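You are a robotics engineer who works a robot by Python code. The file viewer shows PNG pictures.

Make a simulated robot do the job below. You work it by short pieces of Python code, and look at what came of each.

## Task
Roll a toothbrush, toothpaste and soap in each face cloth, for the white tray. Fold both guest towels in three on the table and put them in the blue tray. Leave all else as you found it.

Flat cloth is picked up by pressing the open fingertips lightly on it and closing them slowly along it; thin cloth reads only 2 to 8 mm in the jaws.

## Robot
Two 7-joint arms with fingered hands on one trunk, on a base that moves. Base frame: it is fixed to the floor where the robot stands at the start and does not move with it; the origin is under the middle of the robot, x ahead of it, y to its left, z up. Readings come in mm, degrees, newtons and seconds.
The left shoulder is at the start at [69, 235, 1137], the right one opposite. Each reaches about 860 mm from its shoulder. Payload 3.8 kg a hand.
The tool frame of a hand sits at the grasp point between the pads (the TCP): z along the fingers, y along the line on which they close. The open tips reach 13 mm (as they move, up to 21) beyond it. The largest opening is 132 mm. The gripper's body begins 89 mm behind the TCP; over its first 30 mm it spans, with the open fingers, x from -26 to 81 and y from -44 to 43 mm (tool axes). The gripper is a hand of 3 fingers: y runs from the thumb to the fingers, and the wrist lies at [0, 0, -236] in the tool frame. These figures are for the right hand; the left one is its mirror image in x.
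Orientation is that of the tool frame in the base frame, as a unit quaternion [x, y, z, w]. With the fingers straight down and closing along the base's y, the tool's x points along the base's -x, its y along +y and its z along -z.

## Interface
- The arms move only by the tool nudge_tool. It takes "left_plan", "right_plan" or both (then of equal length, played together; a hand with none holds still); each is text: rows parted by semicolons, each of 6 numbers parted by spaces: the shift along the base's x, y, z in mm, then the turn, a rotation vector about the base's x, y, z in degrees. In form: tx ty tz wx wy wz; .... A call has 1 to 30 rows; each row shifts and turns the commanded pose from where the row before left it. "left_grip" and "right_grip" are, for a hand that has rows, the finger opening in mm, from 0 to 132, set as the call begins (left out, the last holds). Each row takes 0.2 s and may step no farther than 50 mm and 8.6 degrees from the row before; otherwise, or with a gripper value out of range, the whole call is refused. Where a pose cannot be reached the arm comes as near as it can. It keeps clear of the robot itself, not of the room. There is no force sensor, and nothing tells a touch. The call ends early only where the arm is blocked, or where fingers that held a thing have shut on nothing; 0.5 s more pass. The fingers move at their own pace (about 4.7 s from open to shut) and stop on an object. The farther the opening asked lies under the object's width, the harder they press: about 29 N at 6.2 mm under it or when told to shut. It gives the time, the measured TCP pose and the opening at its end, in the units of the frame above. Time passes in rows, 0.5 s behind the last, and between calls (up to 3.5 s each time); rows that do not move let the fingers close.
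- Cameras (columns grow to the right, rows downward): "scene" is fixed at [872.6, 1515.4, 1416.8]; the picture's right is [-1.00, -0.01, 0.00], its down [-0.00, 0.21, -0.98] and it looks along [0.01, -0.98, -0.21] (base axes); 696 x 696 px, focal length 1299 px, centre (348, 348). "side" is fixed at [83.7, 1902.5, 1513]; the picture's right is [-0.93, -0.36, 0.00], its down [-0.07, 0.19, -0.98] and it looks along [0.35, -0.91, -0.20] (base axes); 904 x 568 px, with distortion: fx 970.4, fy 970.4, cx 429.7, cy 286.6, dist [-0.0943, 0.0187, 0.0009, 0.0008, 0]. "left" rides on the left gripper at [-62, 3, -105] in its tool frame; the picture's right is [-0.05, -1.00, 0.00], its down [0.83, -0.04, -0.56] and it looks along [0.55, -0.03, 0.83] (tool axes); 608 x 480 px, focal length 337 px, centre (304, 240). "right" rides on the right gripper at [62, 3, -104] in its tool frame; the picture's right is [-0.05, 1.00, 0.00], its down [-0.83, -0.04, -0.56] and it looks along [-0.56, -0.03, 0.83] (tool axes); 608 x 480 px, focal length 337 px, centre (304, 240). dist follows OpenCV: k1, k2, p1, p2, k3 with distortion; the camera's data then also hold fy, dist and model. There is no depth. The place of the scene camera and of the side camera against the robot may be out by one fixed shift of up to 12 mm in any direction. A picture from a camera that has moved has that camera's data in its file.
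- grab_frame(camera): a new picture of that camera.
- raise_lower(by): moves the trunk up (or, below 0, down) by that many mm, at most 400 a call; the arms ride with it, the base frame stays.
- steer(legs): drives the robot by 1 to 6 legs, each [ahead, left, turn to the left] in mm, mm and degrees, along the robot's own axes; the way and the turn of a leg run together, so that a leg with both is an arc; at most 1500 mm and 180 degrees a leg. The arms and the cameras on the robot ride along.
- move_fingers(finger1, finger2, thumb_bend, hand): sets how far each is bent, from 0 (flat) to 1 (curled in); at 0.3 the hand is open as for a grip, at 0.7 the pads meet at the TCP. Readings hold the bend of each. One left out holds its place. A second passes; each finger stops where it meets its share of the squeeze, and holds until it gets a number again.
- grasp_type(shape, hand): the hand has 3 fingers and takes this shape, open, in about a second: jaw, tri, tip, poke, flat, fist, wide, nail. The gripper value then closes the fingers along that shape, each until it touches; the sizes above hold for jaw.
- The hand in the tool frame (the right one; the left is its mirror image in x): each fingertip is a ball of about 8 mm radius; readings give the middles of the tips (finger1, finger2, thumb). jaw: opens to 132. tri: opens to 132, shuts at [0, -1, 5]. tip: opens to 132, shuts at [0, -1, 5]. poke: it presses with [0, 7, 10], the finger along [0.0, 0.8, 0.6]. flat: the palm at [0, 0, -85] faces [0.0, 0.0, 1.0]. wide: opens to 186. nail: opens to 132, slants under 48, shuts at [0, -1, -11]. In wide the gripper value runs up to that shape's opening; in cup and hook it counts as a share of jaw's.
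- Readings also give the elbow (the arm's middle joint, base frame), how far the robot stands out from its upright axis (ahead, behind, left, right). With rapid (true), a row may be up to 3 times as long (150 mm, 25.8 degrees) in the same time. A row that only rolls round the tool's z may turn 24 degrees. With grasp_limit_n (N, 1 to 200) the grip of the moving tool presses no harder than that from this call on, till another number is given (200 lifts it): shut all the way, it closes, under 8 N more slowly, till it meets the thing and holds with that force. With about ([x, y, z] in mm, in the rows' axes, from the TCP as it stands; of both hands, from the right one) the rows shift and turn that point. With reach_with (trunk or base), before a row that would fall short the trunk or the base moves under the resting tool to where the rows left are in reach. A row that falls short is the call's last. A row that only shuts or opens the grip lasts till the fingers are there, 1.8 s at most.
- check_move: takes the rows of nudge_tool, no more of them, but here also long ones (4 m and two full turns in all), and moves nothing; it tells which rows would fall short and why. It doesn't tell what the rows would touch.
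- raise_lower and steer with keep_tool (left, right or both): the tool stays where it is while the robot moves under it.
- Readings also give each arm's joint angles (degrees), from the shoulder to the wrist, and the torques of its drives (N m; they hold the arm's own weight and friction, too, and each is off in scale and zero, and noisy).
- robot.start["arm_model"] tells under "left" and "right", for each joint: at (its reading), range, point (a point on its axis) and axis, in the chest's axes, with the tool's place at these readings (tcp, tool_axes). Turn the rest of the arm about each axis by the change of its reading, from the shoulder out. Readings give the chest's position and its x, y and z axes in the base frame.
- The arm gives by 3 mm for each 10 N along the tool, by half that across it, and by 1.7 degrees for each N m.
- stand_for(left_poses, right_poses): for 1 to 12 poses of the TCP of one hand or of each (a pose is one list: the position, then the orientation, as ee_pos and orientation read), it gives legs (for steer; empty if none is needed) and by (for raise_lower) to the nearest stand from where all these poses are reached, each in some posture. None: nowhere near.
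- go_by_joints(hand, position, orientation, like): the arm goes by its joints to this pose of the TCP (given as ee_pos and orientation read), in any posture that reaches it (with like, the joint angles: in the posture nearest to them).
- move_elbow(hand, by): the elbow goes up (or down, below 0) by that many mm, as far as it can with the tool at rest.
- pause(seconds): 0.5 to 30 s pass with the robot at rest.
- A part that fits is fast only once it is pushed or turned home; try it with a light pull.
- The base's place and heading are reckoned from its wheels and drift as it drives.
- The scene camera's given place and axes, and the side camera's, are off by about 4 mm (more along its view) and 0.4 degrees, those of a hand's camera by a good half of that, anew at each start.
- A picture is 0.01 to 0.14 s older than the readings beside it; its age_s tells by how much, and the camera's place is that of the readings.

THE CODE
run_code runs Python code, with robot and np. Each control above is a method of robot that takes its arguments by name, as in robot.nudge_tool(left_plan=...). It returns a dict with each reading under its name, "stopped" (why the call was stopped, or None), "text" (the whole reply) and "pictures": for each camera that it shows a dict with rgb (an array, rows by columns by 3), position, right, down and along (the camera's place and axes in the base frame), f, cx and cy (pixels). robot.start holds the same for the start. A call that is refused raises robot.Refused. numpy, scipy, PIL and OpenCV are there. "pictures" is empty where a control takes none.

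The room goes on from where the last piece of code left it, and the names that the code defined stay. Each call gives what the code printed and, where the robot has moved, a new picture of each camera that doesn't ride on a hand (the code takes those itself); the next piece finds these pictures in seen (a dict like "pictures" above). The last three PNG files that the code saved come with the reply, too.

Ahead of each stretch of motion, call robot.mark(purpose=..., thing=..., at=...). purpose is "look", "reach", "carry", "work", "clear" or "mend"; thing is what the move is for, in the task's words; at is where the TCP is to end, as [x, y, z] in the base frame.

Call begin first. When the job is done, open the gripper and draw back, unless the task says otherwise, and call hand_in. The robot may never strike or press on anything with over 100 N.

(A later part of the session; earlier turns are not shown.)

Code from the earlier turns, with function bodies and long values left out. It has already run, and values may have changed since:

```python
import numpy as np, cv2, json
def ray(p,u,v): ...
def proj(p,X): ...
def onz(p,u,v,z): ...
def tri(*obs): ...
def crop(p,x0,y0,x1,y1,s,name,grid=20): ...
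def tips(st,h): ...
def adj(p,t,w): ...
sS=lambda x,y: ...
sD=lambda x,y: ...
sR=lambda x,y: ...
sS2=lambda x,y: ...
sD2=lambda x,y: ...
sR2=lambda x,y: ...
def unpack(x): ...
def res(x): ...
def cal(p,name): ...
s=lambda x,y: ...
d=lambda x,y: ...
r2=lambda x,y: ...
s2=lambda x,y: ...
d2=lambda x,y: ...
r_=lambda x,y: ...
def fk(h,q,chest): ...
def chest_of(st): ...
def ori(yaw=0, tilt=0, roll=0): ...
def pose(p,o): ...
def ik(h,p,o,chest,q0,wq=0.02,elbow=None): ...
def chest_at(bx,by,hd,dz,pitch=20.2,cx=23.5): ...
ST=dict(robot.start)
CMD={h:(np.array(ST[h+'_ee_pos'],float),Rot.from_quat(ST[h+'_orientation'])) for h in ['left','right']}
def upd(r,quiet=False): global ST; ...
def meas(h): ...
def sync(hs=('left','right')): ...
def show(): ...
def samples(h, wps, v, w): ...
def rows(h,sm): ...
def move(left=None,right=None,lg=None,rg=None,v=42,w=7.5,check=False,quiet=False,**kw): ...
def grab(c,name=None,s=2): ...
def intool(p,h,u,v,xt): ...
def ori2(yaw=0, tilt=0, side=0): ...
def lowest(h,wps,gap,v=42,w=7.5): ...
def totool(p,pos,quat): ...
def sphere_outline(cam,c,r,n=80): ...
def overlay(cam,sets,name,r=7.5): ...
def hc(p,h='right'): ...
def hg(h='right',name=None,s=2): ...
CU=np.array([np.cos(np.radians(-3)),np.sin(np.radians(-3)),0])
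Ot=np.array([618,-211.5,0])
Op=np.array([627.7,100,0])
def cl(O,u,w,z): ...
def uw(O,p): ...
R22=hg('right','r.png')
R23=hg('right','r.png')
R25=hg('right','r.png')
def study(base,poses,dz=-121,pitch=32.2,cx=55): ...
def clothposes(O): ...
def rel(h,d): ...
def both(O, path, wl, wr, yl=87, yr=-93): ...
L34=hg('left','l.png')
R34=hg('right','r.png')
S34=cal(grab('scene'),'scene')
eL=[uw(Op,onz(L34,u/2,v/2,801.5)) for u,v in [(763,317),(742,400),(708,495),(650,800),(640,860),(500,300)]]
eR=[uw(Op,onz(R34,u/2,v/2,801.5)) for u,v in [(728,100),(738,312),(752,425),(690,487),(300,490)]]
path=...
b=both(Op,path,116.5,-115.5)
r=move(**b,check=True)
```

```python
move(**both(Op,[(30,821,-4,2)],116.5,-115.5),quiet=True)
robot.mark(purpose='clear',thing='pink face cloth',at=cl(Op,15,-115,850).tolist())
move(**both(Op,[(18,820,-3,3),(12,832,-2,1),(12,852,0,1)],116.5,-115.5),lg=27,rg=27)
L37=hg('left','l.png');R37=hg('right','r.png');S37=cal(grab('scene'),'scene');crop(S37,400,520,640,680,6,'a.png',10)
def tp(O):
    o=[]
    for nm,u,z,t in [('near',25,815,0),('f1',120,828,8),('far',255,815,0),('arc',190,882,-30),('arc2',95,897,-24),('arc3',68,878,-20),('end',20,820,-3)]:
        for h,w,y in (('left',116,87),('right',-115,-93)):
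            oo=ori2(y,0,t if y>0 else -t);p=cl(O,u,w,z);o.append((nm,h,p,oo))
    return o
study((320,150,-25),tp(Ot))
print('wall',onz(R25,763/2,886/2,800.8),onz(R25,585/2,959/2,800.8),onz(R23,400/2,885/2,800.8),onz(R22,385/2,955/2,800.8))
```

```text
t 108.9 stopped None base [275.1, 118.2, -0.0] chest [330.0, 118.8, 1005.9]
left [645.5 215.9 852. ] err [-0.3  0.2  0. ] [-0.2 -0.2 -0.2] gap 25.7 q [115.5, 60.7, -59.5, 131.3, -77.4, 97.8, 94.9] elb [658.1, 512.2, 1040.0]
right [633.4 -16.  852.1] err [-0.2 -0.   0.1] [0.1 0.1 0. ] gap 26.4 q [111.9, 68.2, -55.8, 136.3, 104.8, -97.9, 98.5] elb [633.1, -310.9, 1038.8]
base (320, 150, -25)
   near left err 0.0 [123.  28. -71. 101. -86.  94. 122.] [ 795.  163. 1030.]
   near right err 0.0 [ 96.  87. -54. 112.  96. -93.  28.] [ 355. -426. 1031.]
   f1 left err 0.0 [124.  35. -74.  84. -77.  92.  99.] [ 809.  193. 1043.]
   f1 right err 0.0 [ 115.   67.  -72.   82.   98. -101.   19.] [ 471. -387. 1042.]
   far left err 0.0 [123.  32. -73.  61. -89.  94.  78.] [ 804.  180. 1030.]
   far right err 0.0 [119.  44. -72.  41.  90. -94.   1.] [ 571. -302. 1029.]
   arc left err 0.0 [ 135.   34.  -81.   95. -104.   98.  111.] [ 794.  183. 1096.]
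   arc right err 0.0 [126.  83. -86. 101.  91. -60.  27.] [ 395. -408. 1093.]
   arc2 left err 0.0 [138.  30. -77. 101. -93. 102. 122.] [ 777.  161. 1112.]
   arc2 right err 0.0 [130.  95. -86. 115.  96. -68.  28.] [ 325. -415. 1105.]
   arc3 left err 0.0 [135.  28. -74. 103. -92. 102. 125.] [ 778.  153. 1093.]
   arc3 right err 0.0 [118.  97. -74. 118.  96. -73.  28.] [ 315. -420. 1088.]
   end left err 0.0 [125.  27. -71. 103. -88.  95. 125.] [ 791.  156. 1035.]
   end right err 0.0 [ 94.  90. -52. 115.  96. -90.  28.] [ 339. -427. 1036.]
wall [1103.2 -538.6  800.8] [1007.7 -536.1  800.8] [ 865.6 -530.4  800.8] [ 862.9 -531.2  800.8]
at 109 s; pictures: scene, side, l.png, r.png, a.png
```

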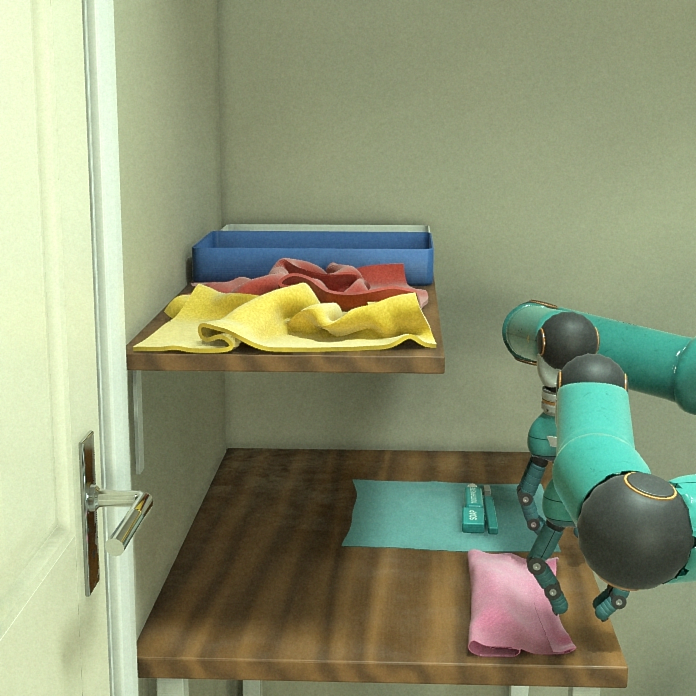

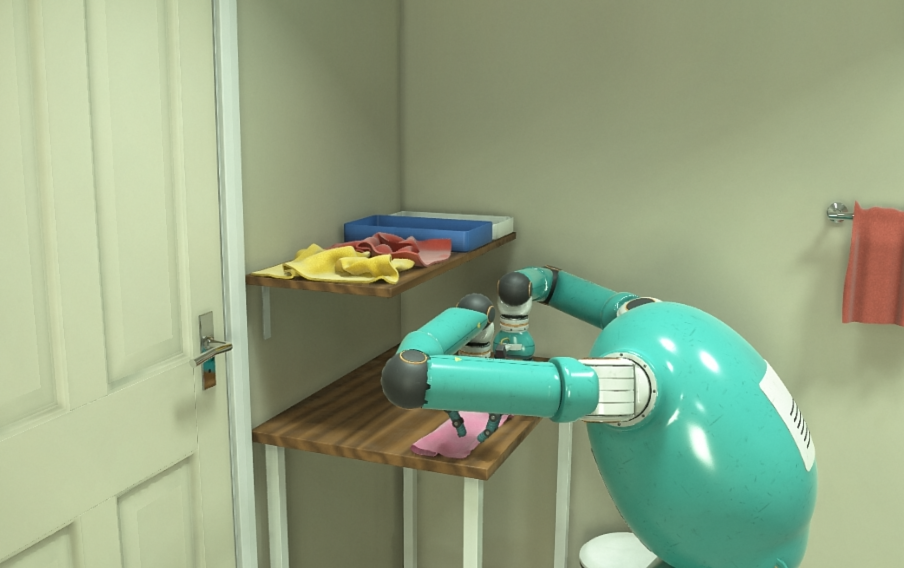

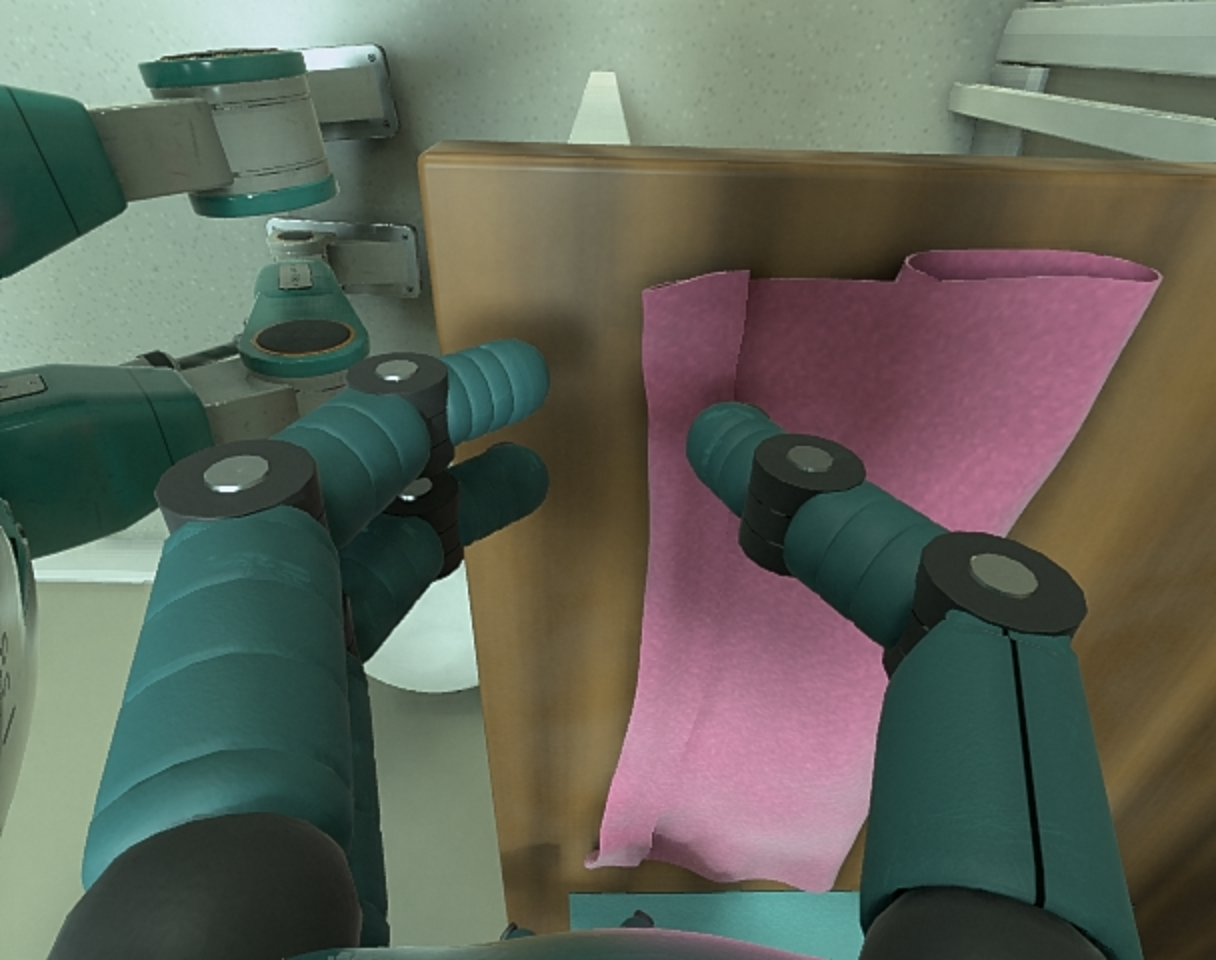

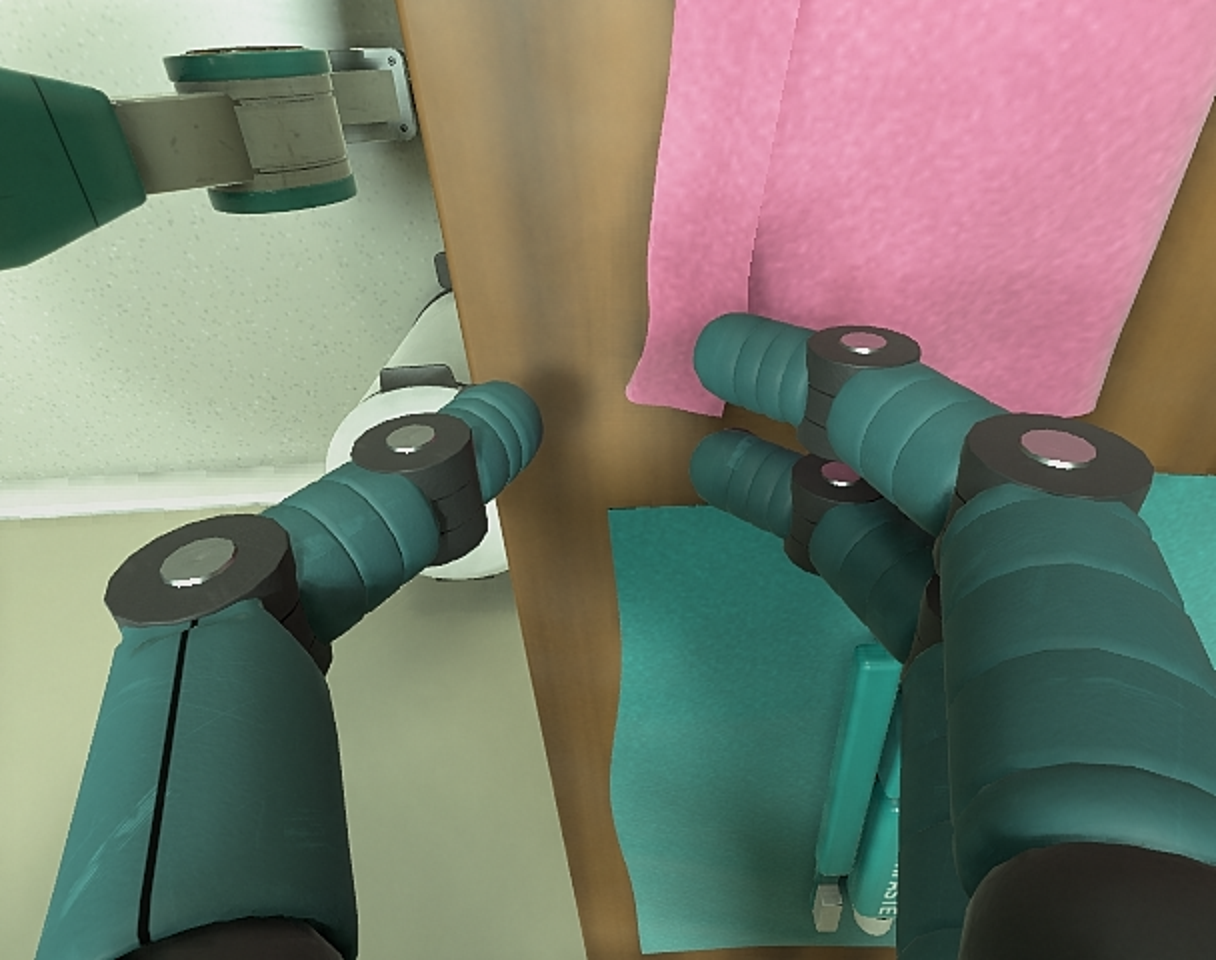

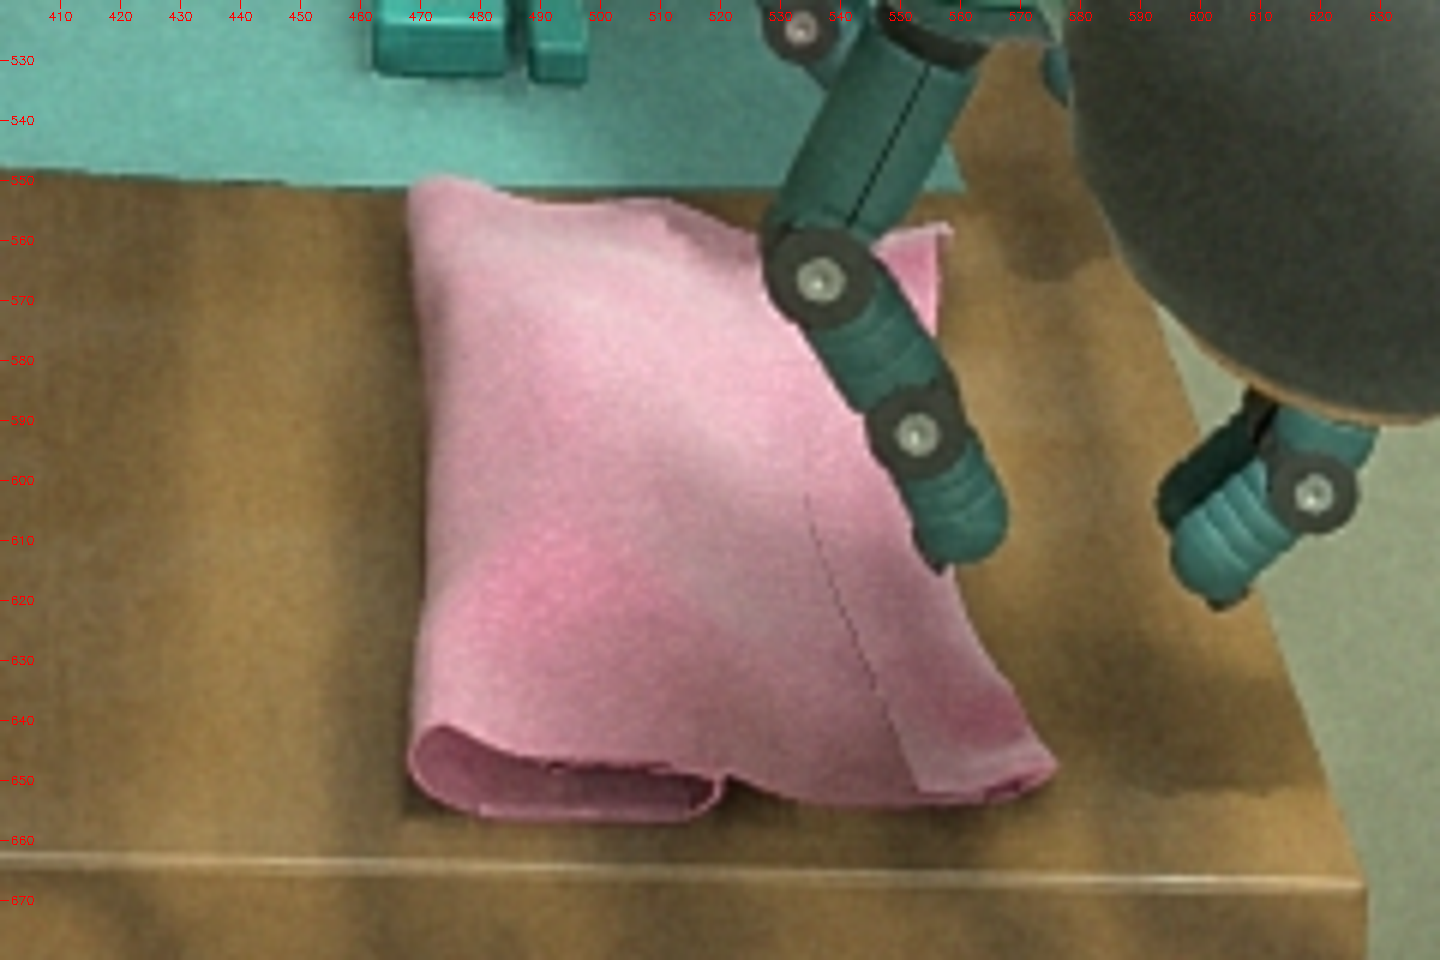

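```python
robot.mark(purpose='reach',thing='teal face cloth',at=cl(Ot,26,-115,815).tolist())
# an arc that ends 45 ahead, 32 left, turned 25 to the right
dx,dy=45,32;th=np.radians(-25);k=(th/2)/np.sin(th/2);a=-th/2
ah,lf=k*(dx*np.cos(a)-dy*np.sin(a)),k*(dx*np.sin(a)+dy*np.cos(a));print(ah,lf)
r=robot.steer(legs=[[ah,lf,-25]]);upd(r);sync()
L38=hg('left','l.png');R38=hg('right','r.png')
```

```text
37.302460171990575 41.30816303711194
t 110.6 stopped None base [318.3, 148.3, -24.7] chest [368.3, 127.7, 1005.6]
left [695.5  83.4 851.6] err [  49.7 -132.3   -0.4] [ -0.2  -0.1 -25. ] gap 25.7 q [115.5, 60.7, -59.6, 131.3, -77.4, 97.8, 95.0] elb [831.1, 346.9, 1040.0]
right [ 587.3 -121.8  851.5] err [ -46.3 -105.8   -0.5] [  0.1   0.1 -24.8] gap 26.4 q [111.9, 68.2, -55.9, 136.3, 104.7, -97.9, 98.6] elb [463.0, -389.9, 1039.0]
at 111 s; pictures: scene, side, l.png, r.png
```

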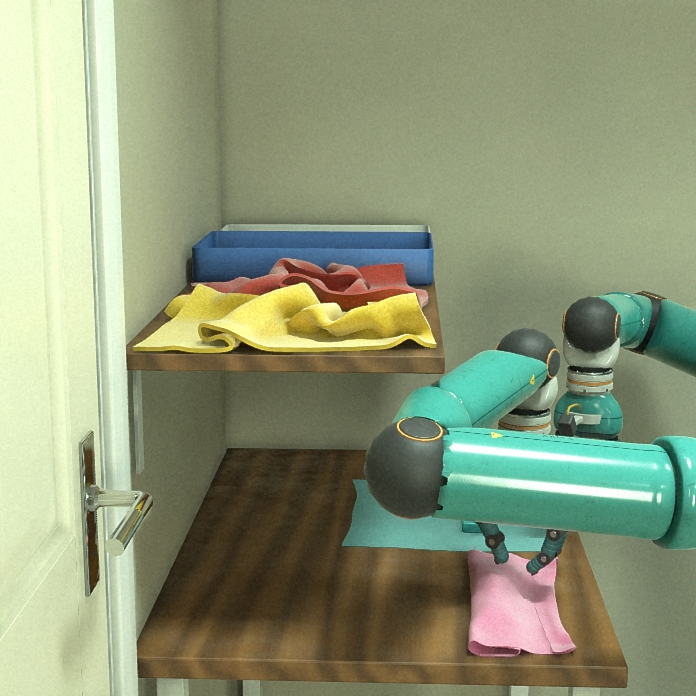

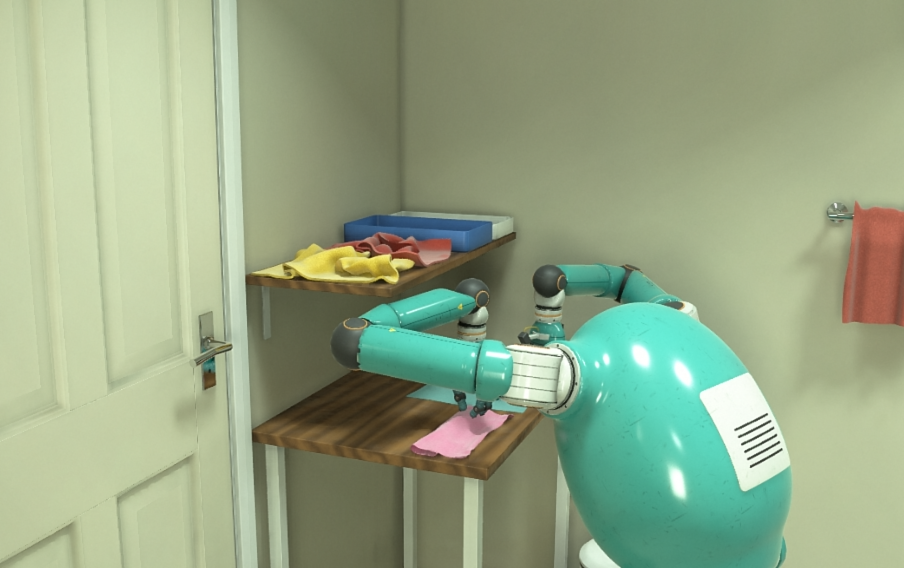

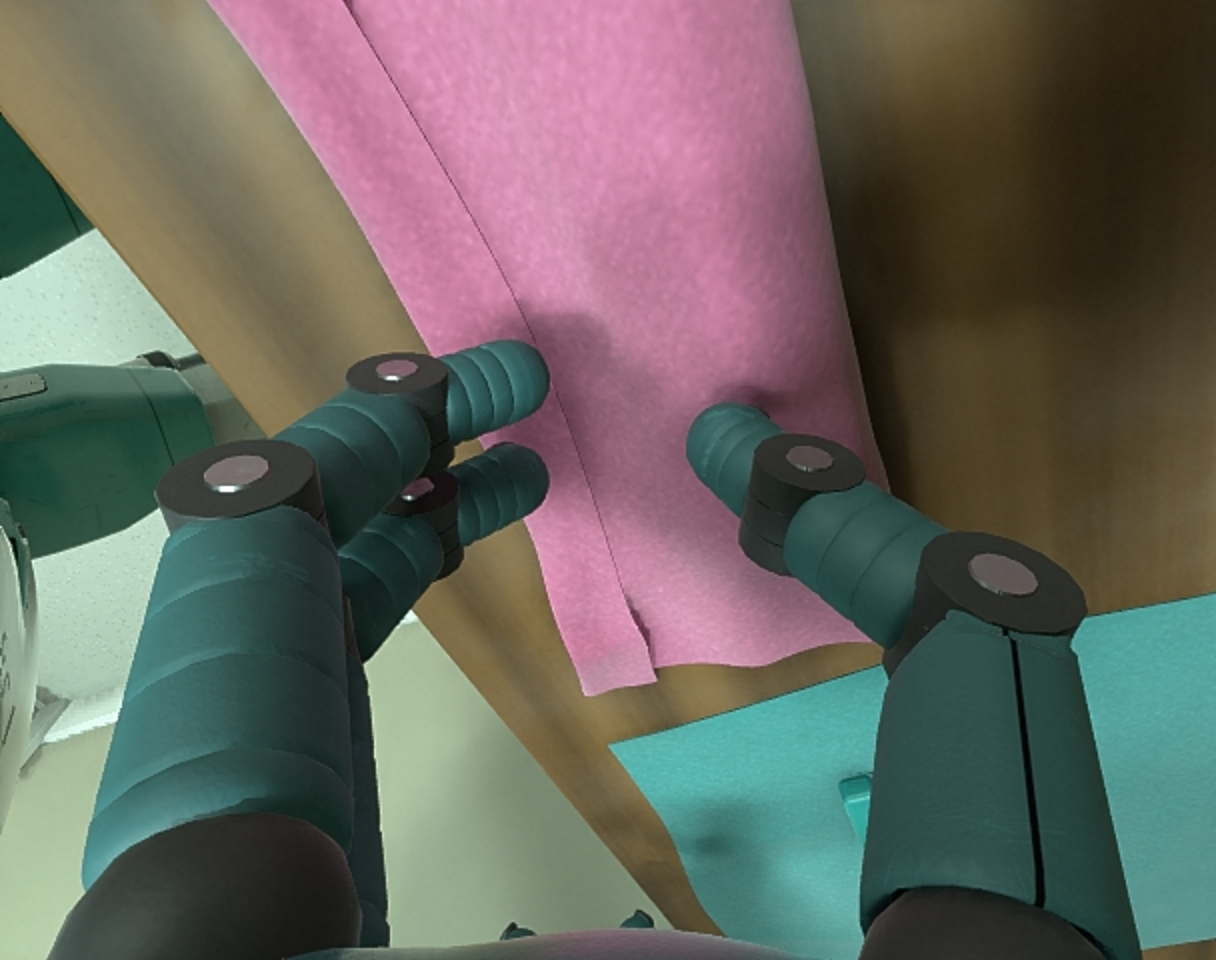

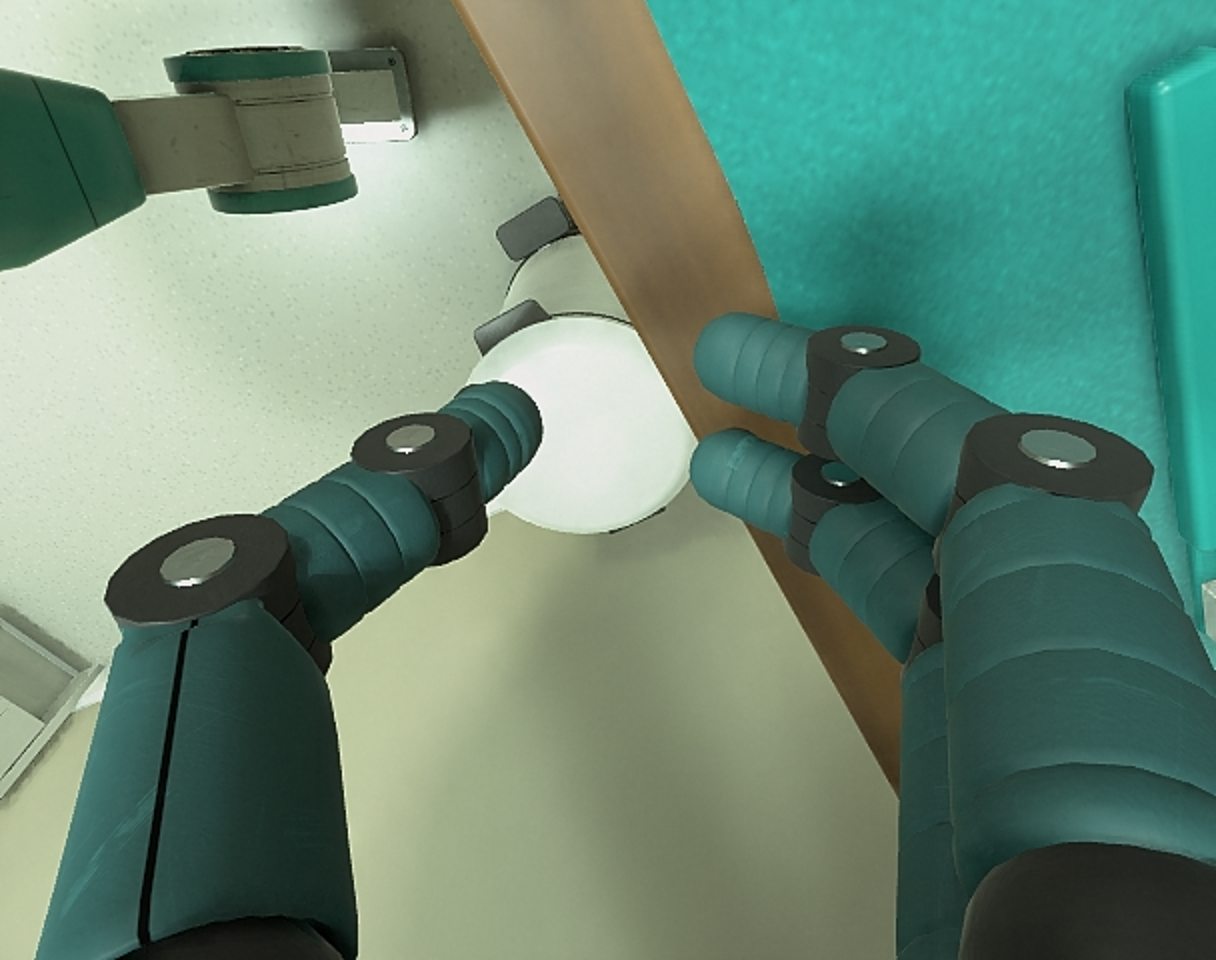

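```python
print('tNL',uw(Ot,onz(L38,609/2,744/2,801.5)))
lw=[([675,10,848],ori2(75,-14),2),([654,-70,842],ori2(87,-12),3),(cl(Ot,26,118,826),ori2(87,0),2)]
rw=[([615,-230,848],ori2(-104,0),3),(cl(Ot,26,-108,838),ori2(-93,0),3),(cl(Ot,26,-115,826),ori2(-93),1)]
r=move(left=lw,right=rw,check=True)
if 'every row' in r['text']:
    move(left=lw,right=rw);L39=hg('left','l.png');R39=hg('right','r.png')
```

```text
tNL [ -0.1 148.2 801.5]
7 rows: every row is in reach
left fingertips at the last pose, as now bent (base frame): [[629.0, -82.0, 821.0], [628.0, -106.0, 820.0], [672.0, -96.0, 822.0]]
right fingertips at the last pose, as now bent (base frame): [[661.0, -317.0, 820.0], [658.0, -341.0, 821.0], [615.0, -326.0, 822.0]]
Traceback (most recent call last):
  File "code58", line 7, in <module>
    move(left=lw,right=rw);L39=hg('left','l.png');R39=hg('right','r.png')
    ~~~~^^^^^^^^^^^^^^^^^^
  File "code9", line 45, in move
    r=robot.nudge_tool(**a,**kw)
Refused: row 1 steps farther than a row can; nothing moved
at 111 s; pictures: scene, side
```

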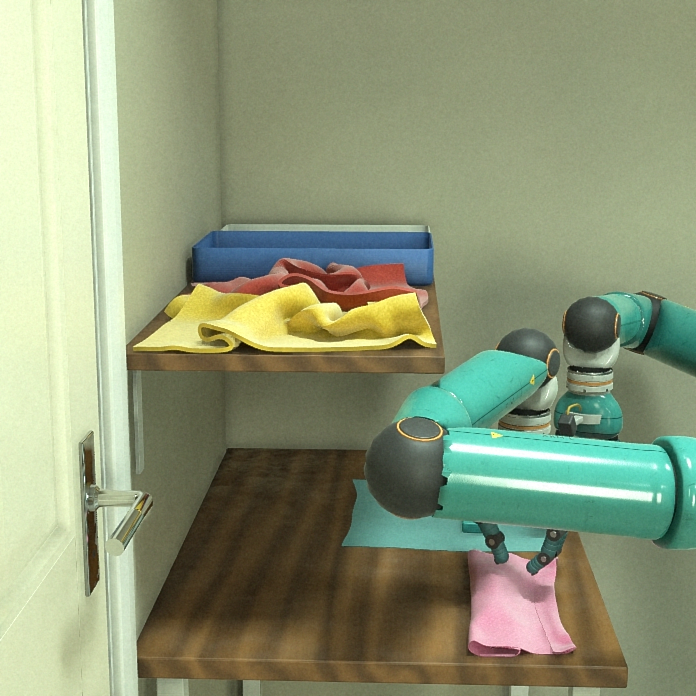

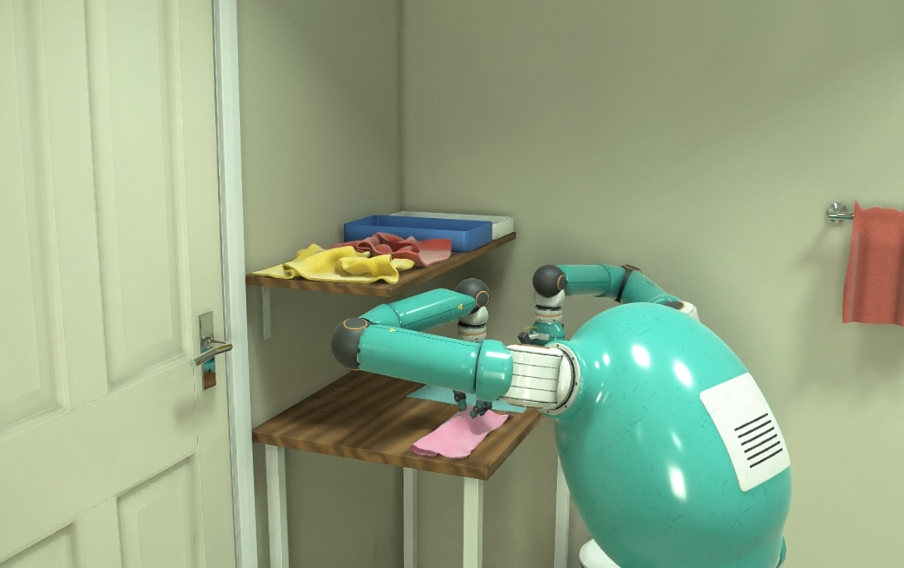

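```python
lw=[([675,10,848],ori2(75,-14),3),([654,-66,842],ori2(87,-12),3),(cl(Ot,26,122,826),ori2(87,0),2)]
rw=[([615,-230,848],ori2(-104,0),3),(cl(Ot,26,-106,838),ori2(-93,0),3),(cl(Ot,26,-112,826),ori2(-93),2)]
move(left=lw,right=rw);L39=hg('left','l.png');R39=hg('right','r.png')
```

```text
t 112.7 stopped None base [318.3, 148.3, -24.7] chest [368.3, 128.0, 1005.6]
left [650.4 -90.9 825.9] err [ 0.1  0.1 -0.1] [-0.  -0.2  0.1] gap 25.7 q [122.9, 28.8, -68.8, 101.8, -86.4, 96.4, 122.0] elb [795.0, 168.0, 1028.1]
right [ 637.6 -325.2  826.5] err [-0.5 -0.5  0.5] [ 0.2 -0.   0. ] gap 26.4 q [96.1, 86.4, -51.9, 111.4, 97.0, -95.4, 28.1] elb [357.0, -425.1, 1031.1]
at 113 s; pictures: scene, side, l.png, r.png
```

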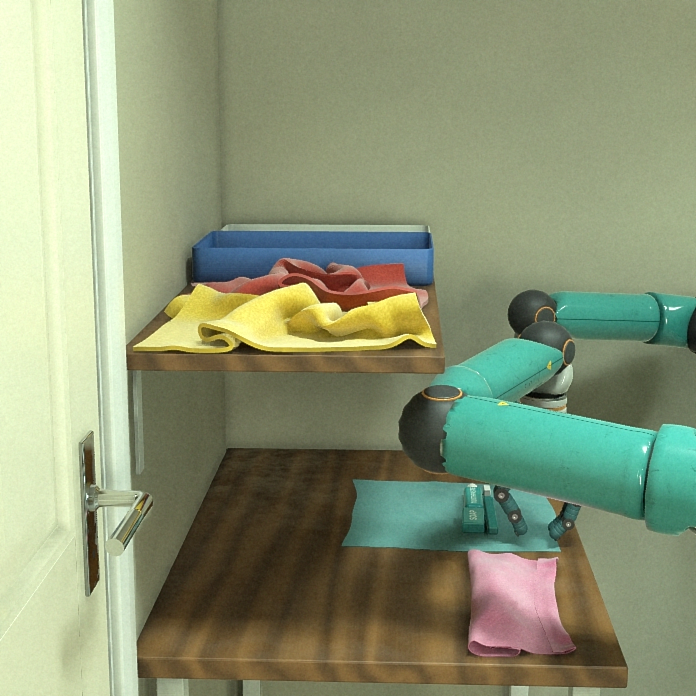

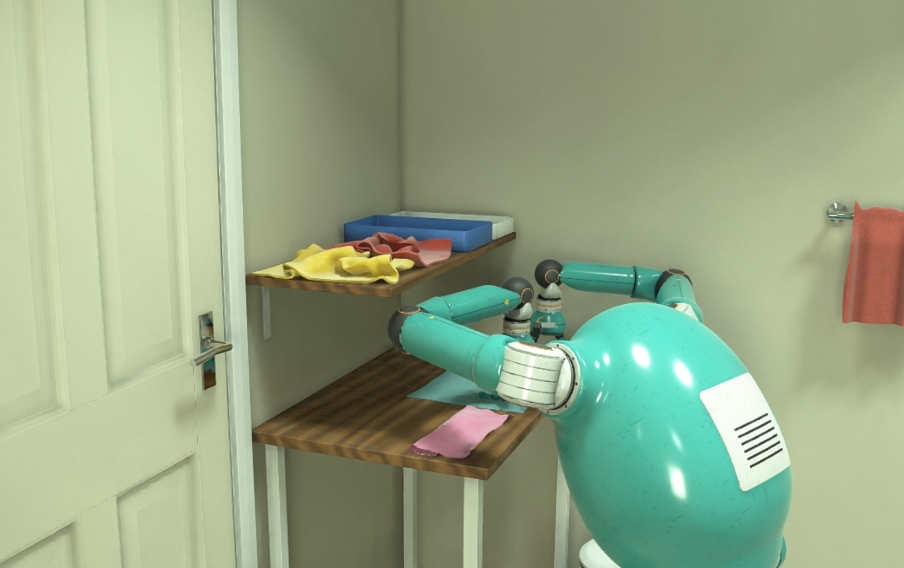

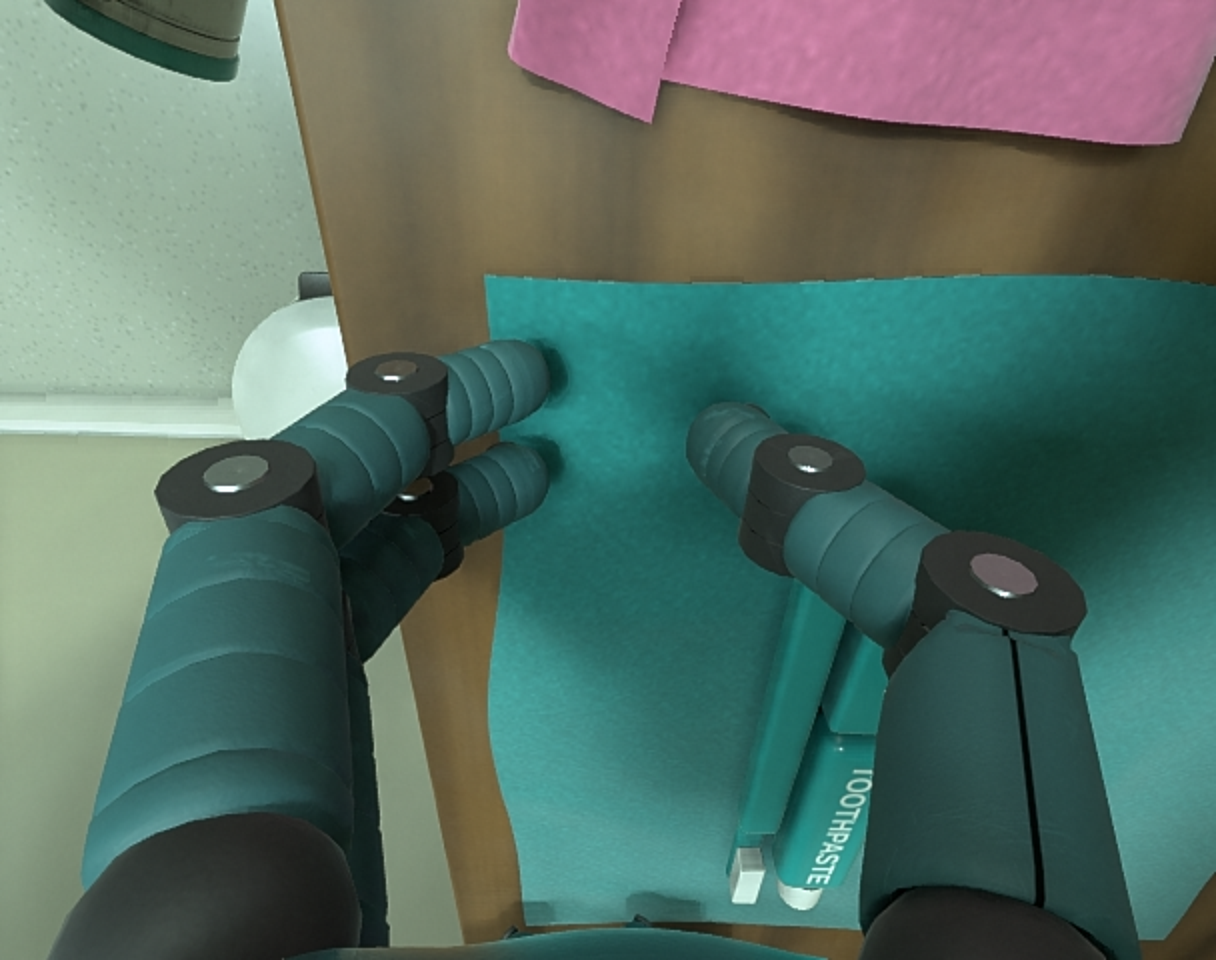

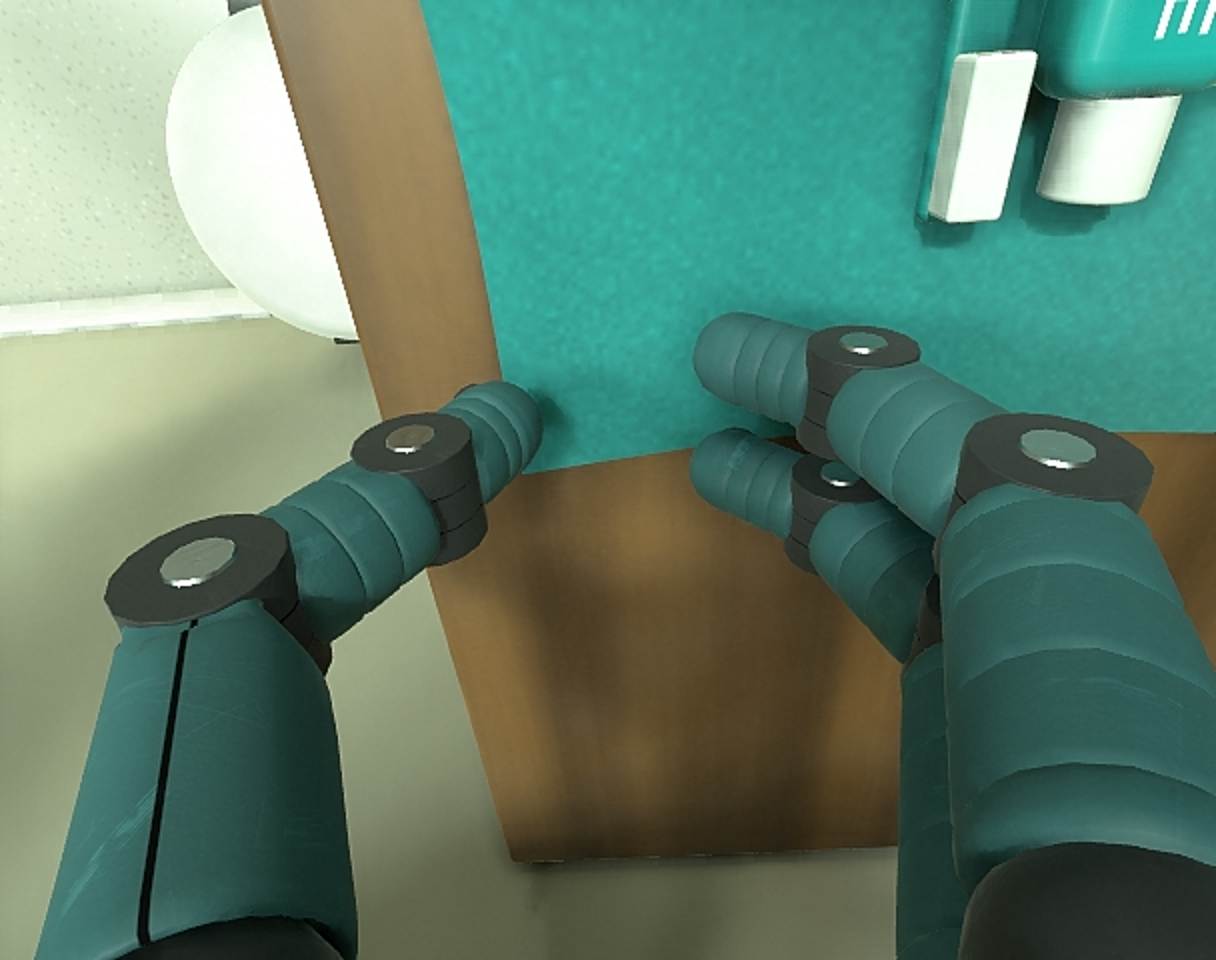

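```python
print([uw(Ot,onz(L39,u/2,v/2,802)) for u,v in [(485,274),(492,340),(503,540)]],[uw(Ot,onz(R39,u/2,v/2,802)) for u,v in [(502,378),(525,474),(700,447),(950,225)]])
move(left=[(cl(Ot,26,123,816),None,2),(cl(Ot,26,123,812),None,1)],right=[(cl(Ot,27,-109,816),None,2),(cl(Ot,27,-109,812),None,1)])
lag=[meas(h)[0][2]-CMD[h][0][2] for h in ('left','right')]
if min(lag)>1.0 and max(lag)<4.5:
    robot.mark(purpose='work',thing='teal face cloth',at=cl(Ot,121,-109,827).tolist())
    move(left=[(rel('left',CU*12),None,6),(None,None,2)],right=[(rel('right',CU*12),None,6),(None,None,2)],lg=0,rg=0,grasp_limit_n=7)
    print(ST['left_fingertips'],ST['right_fingertips'])
L40=hg('left','l.png');R40=hg('right','r.png')
```

```text
[array([ -0.9, 148. , 802. ]), array([ -0.1, 134.3, 802. ]), array([  0.4,  81. , 802. ])] [array([   0.1, -112.3,  802. ]), array([   2.1, -136.6,  802. ]), array([  42.2, -131.4,  802. ]), array([ 87.4, -85.7, 802. ])]
t 113.6 stopped None base [318.3, 148.4, -24.7] chest [367.8, 128.2, 1006.8]
left [649.6 -90.  814.4] err [-0.8  0.   2.4] [-0.2 -0.1  0.1] gap 25.8 q [121.5, 28.8, -69.7, 102.5, -87.9, 95.2, 122.2] elb [796.1, 170.0, 1020.8]
right [ 639.  -321.5  814.4] err [-0.3  0.3  2.4] [ 0.2 -0.1  0. ] gap 26.5 q [96.1, 86.0, -54.3, 111.9, 96.0, -93.3, 28.6] elb [359.1, -425.1, 1029.9]
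t 115.7 stopped None base [318.4, 148.4, -24.7] chest [367.9, 128.2, 1006.7]
left [662.1 -91.4 814.9] err [-0.3 -0.7  2.9] [-0.1 -0.2  0. ] gap 0.0 q [121.4, 29.5, -69.7, 101.0, -87.9, 95.4, 119.9] elb [798.1, 172.9, 1022.0]
right [ 650.8 -321.6  814.8] err [-0.4  0.8  2.8] [ 0.2 -0.1  0.1] gap 0.0 q [96.9, 83.9, -54.5, 109.6, 95.3, -94.2, 28.3] elb [369.9, -422.9, 1026.2]
[[-11.7, 7.0, 5.7], [11.9, 5.8, 5.9], [-0.3, -4.7, 5.0]] [[12.1, 3.1, 5.7], [-11.7, 4.3, 4.3], [0.1, -7.6, 4.5]]
at 116 s; pictures: scene, side, l.png, r.png
```

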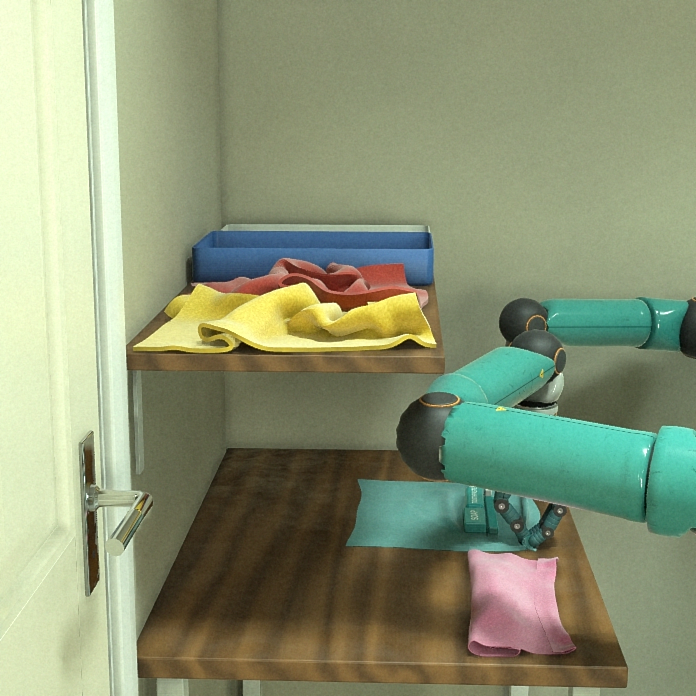

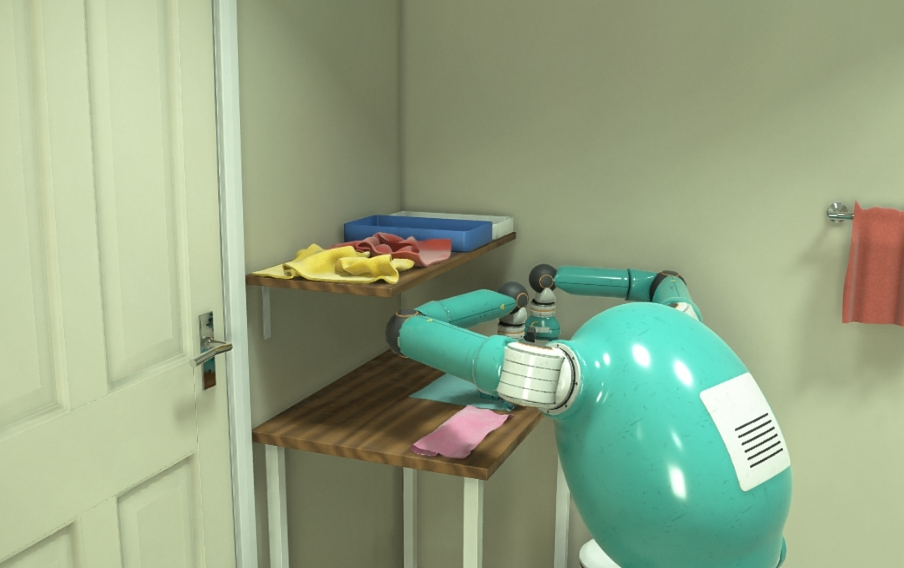

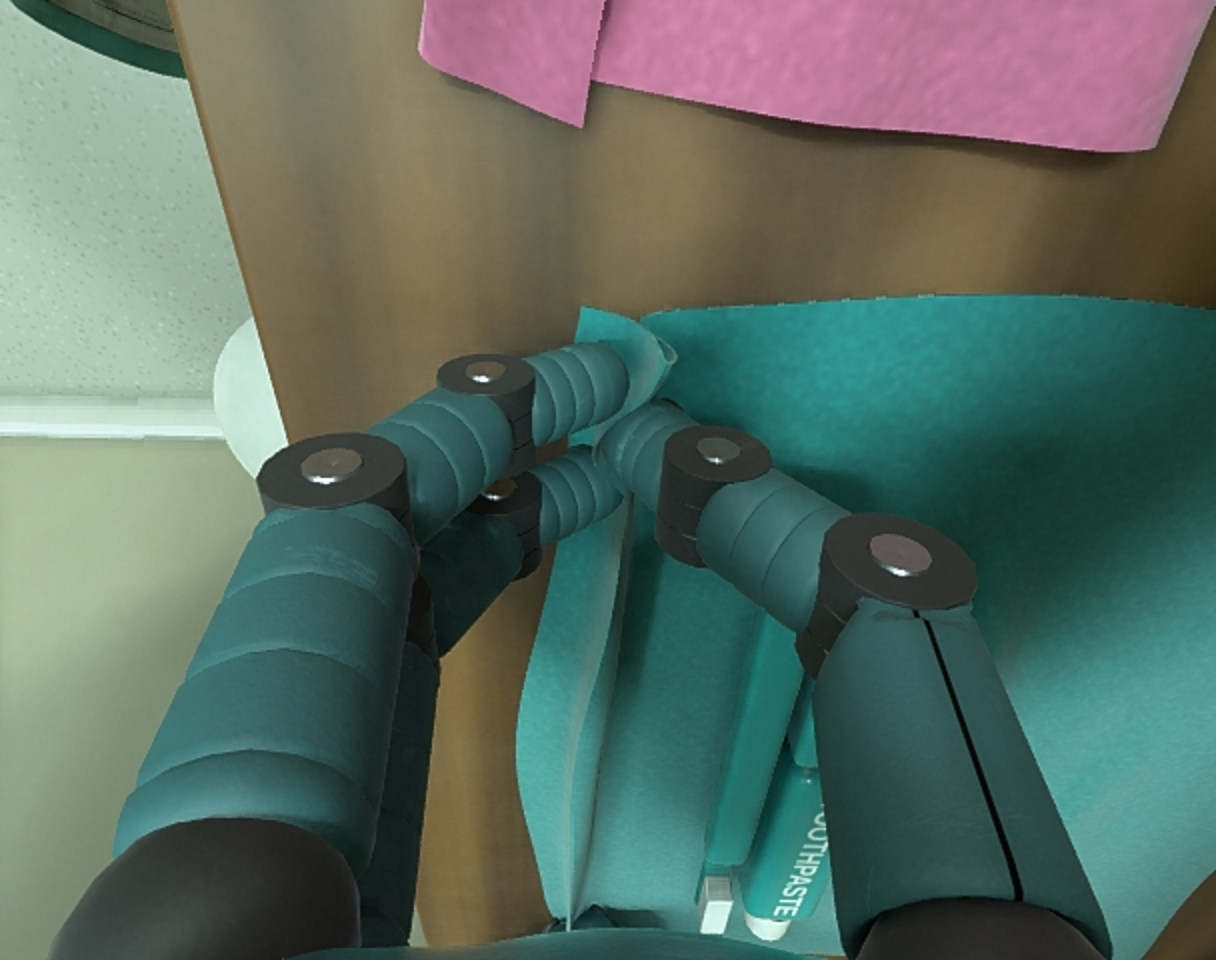

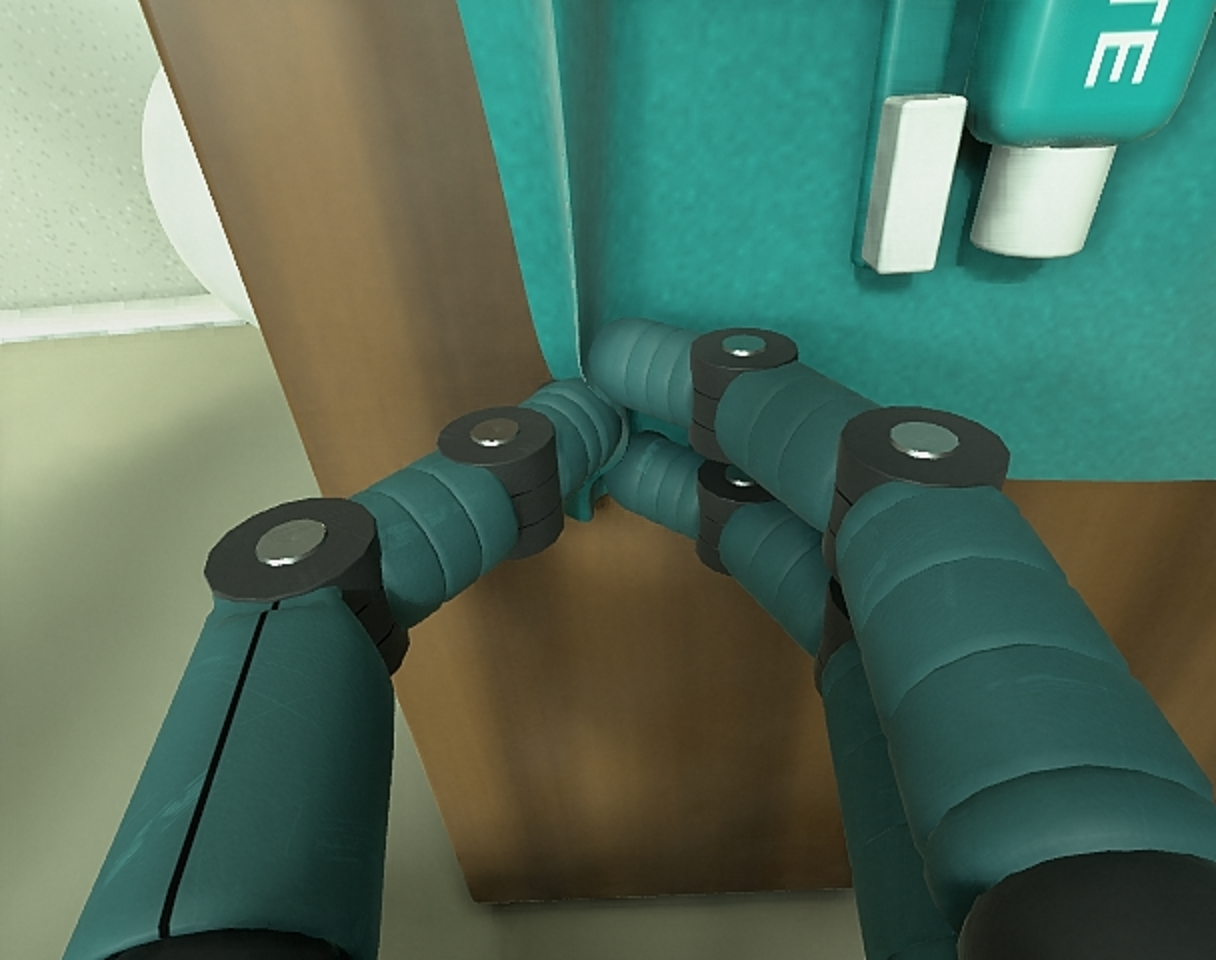

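```python
def both2(O,path,wl,wr):
    # path: (u,z,lean toward the far side,outward tilt of the left hand,rows)
    return dict(left=[(cl(O,u,wl,z),ori2(87,-tl,t),n) for u,z,t,tl,n in path],right=[(cl(O,u,wr,z),ori2(-93,0,-t),n) for u,z,t,tl,n in path])
path=[(42,825,0,5,1),(53,838,0,10,1),(70,845,1,13,1),(88,844,3,13,1),(102,838,5,10,1),(112,831,6,6,1),(119,827,6,3,1)]
move(**both2(Ot,path,123,-109.5));print(ST['left_fingertips'],ST['right_fingertips'])
L41=hg('left','l.png');R41=hg('right','r.png')
```

```text
t 117.6 stopped None base [318.3, 148.4, -24.7] chest [368.5, 127.9, 1005.5]
left [743.4 -95.4 827.2] err [ 0.1 -0.5  0.2] [ 0.2  0.  -0. ] gap 0.0 q [119.4, 35.7, -66.8, 89.0, -83.9, 94.3, 101.7] elb [812.9, 208.1, 1019.0]
right [ 731.1 -326.5  827.3] err [-0.   0.6  0.3] [ 0.3 -0.  -0.2] gap 0.0 q [106.5, 66.3, -57.9, 84.3, 91.7, -105.3, 21.3] elb [466.9, -390.1, 1012.0]
[[-11.7, 7.0, 5.7], [11.9, 5.8, 5.9], [-0.3, -4.7, 5.0]] [[12.1, 3.1, 5.7], [-11.7, 4.3, 4.3], [0.3, -8.9, 3.7]]
at 118 s; pictures: scene, side, l.png, r.png
```

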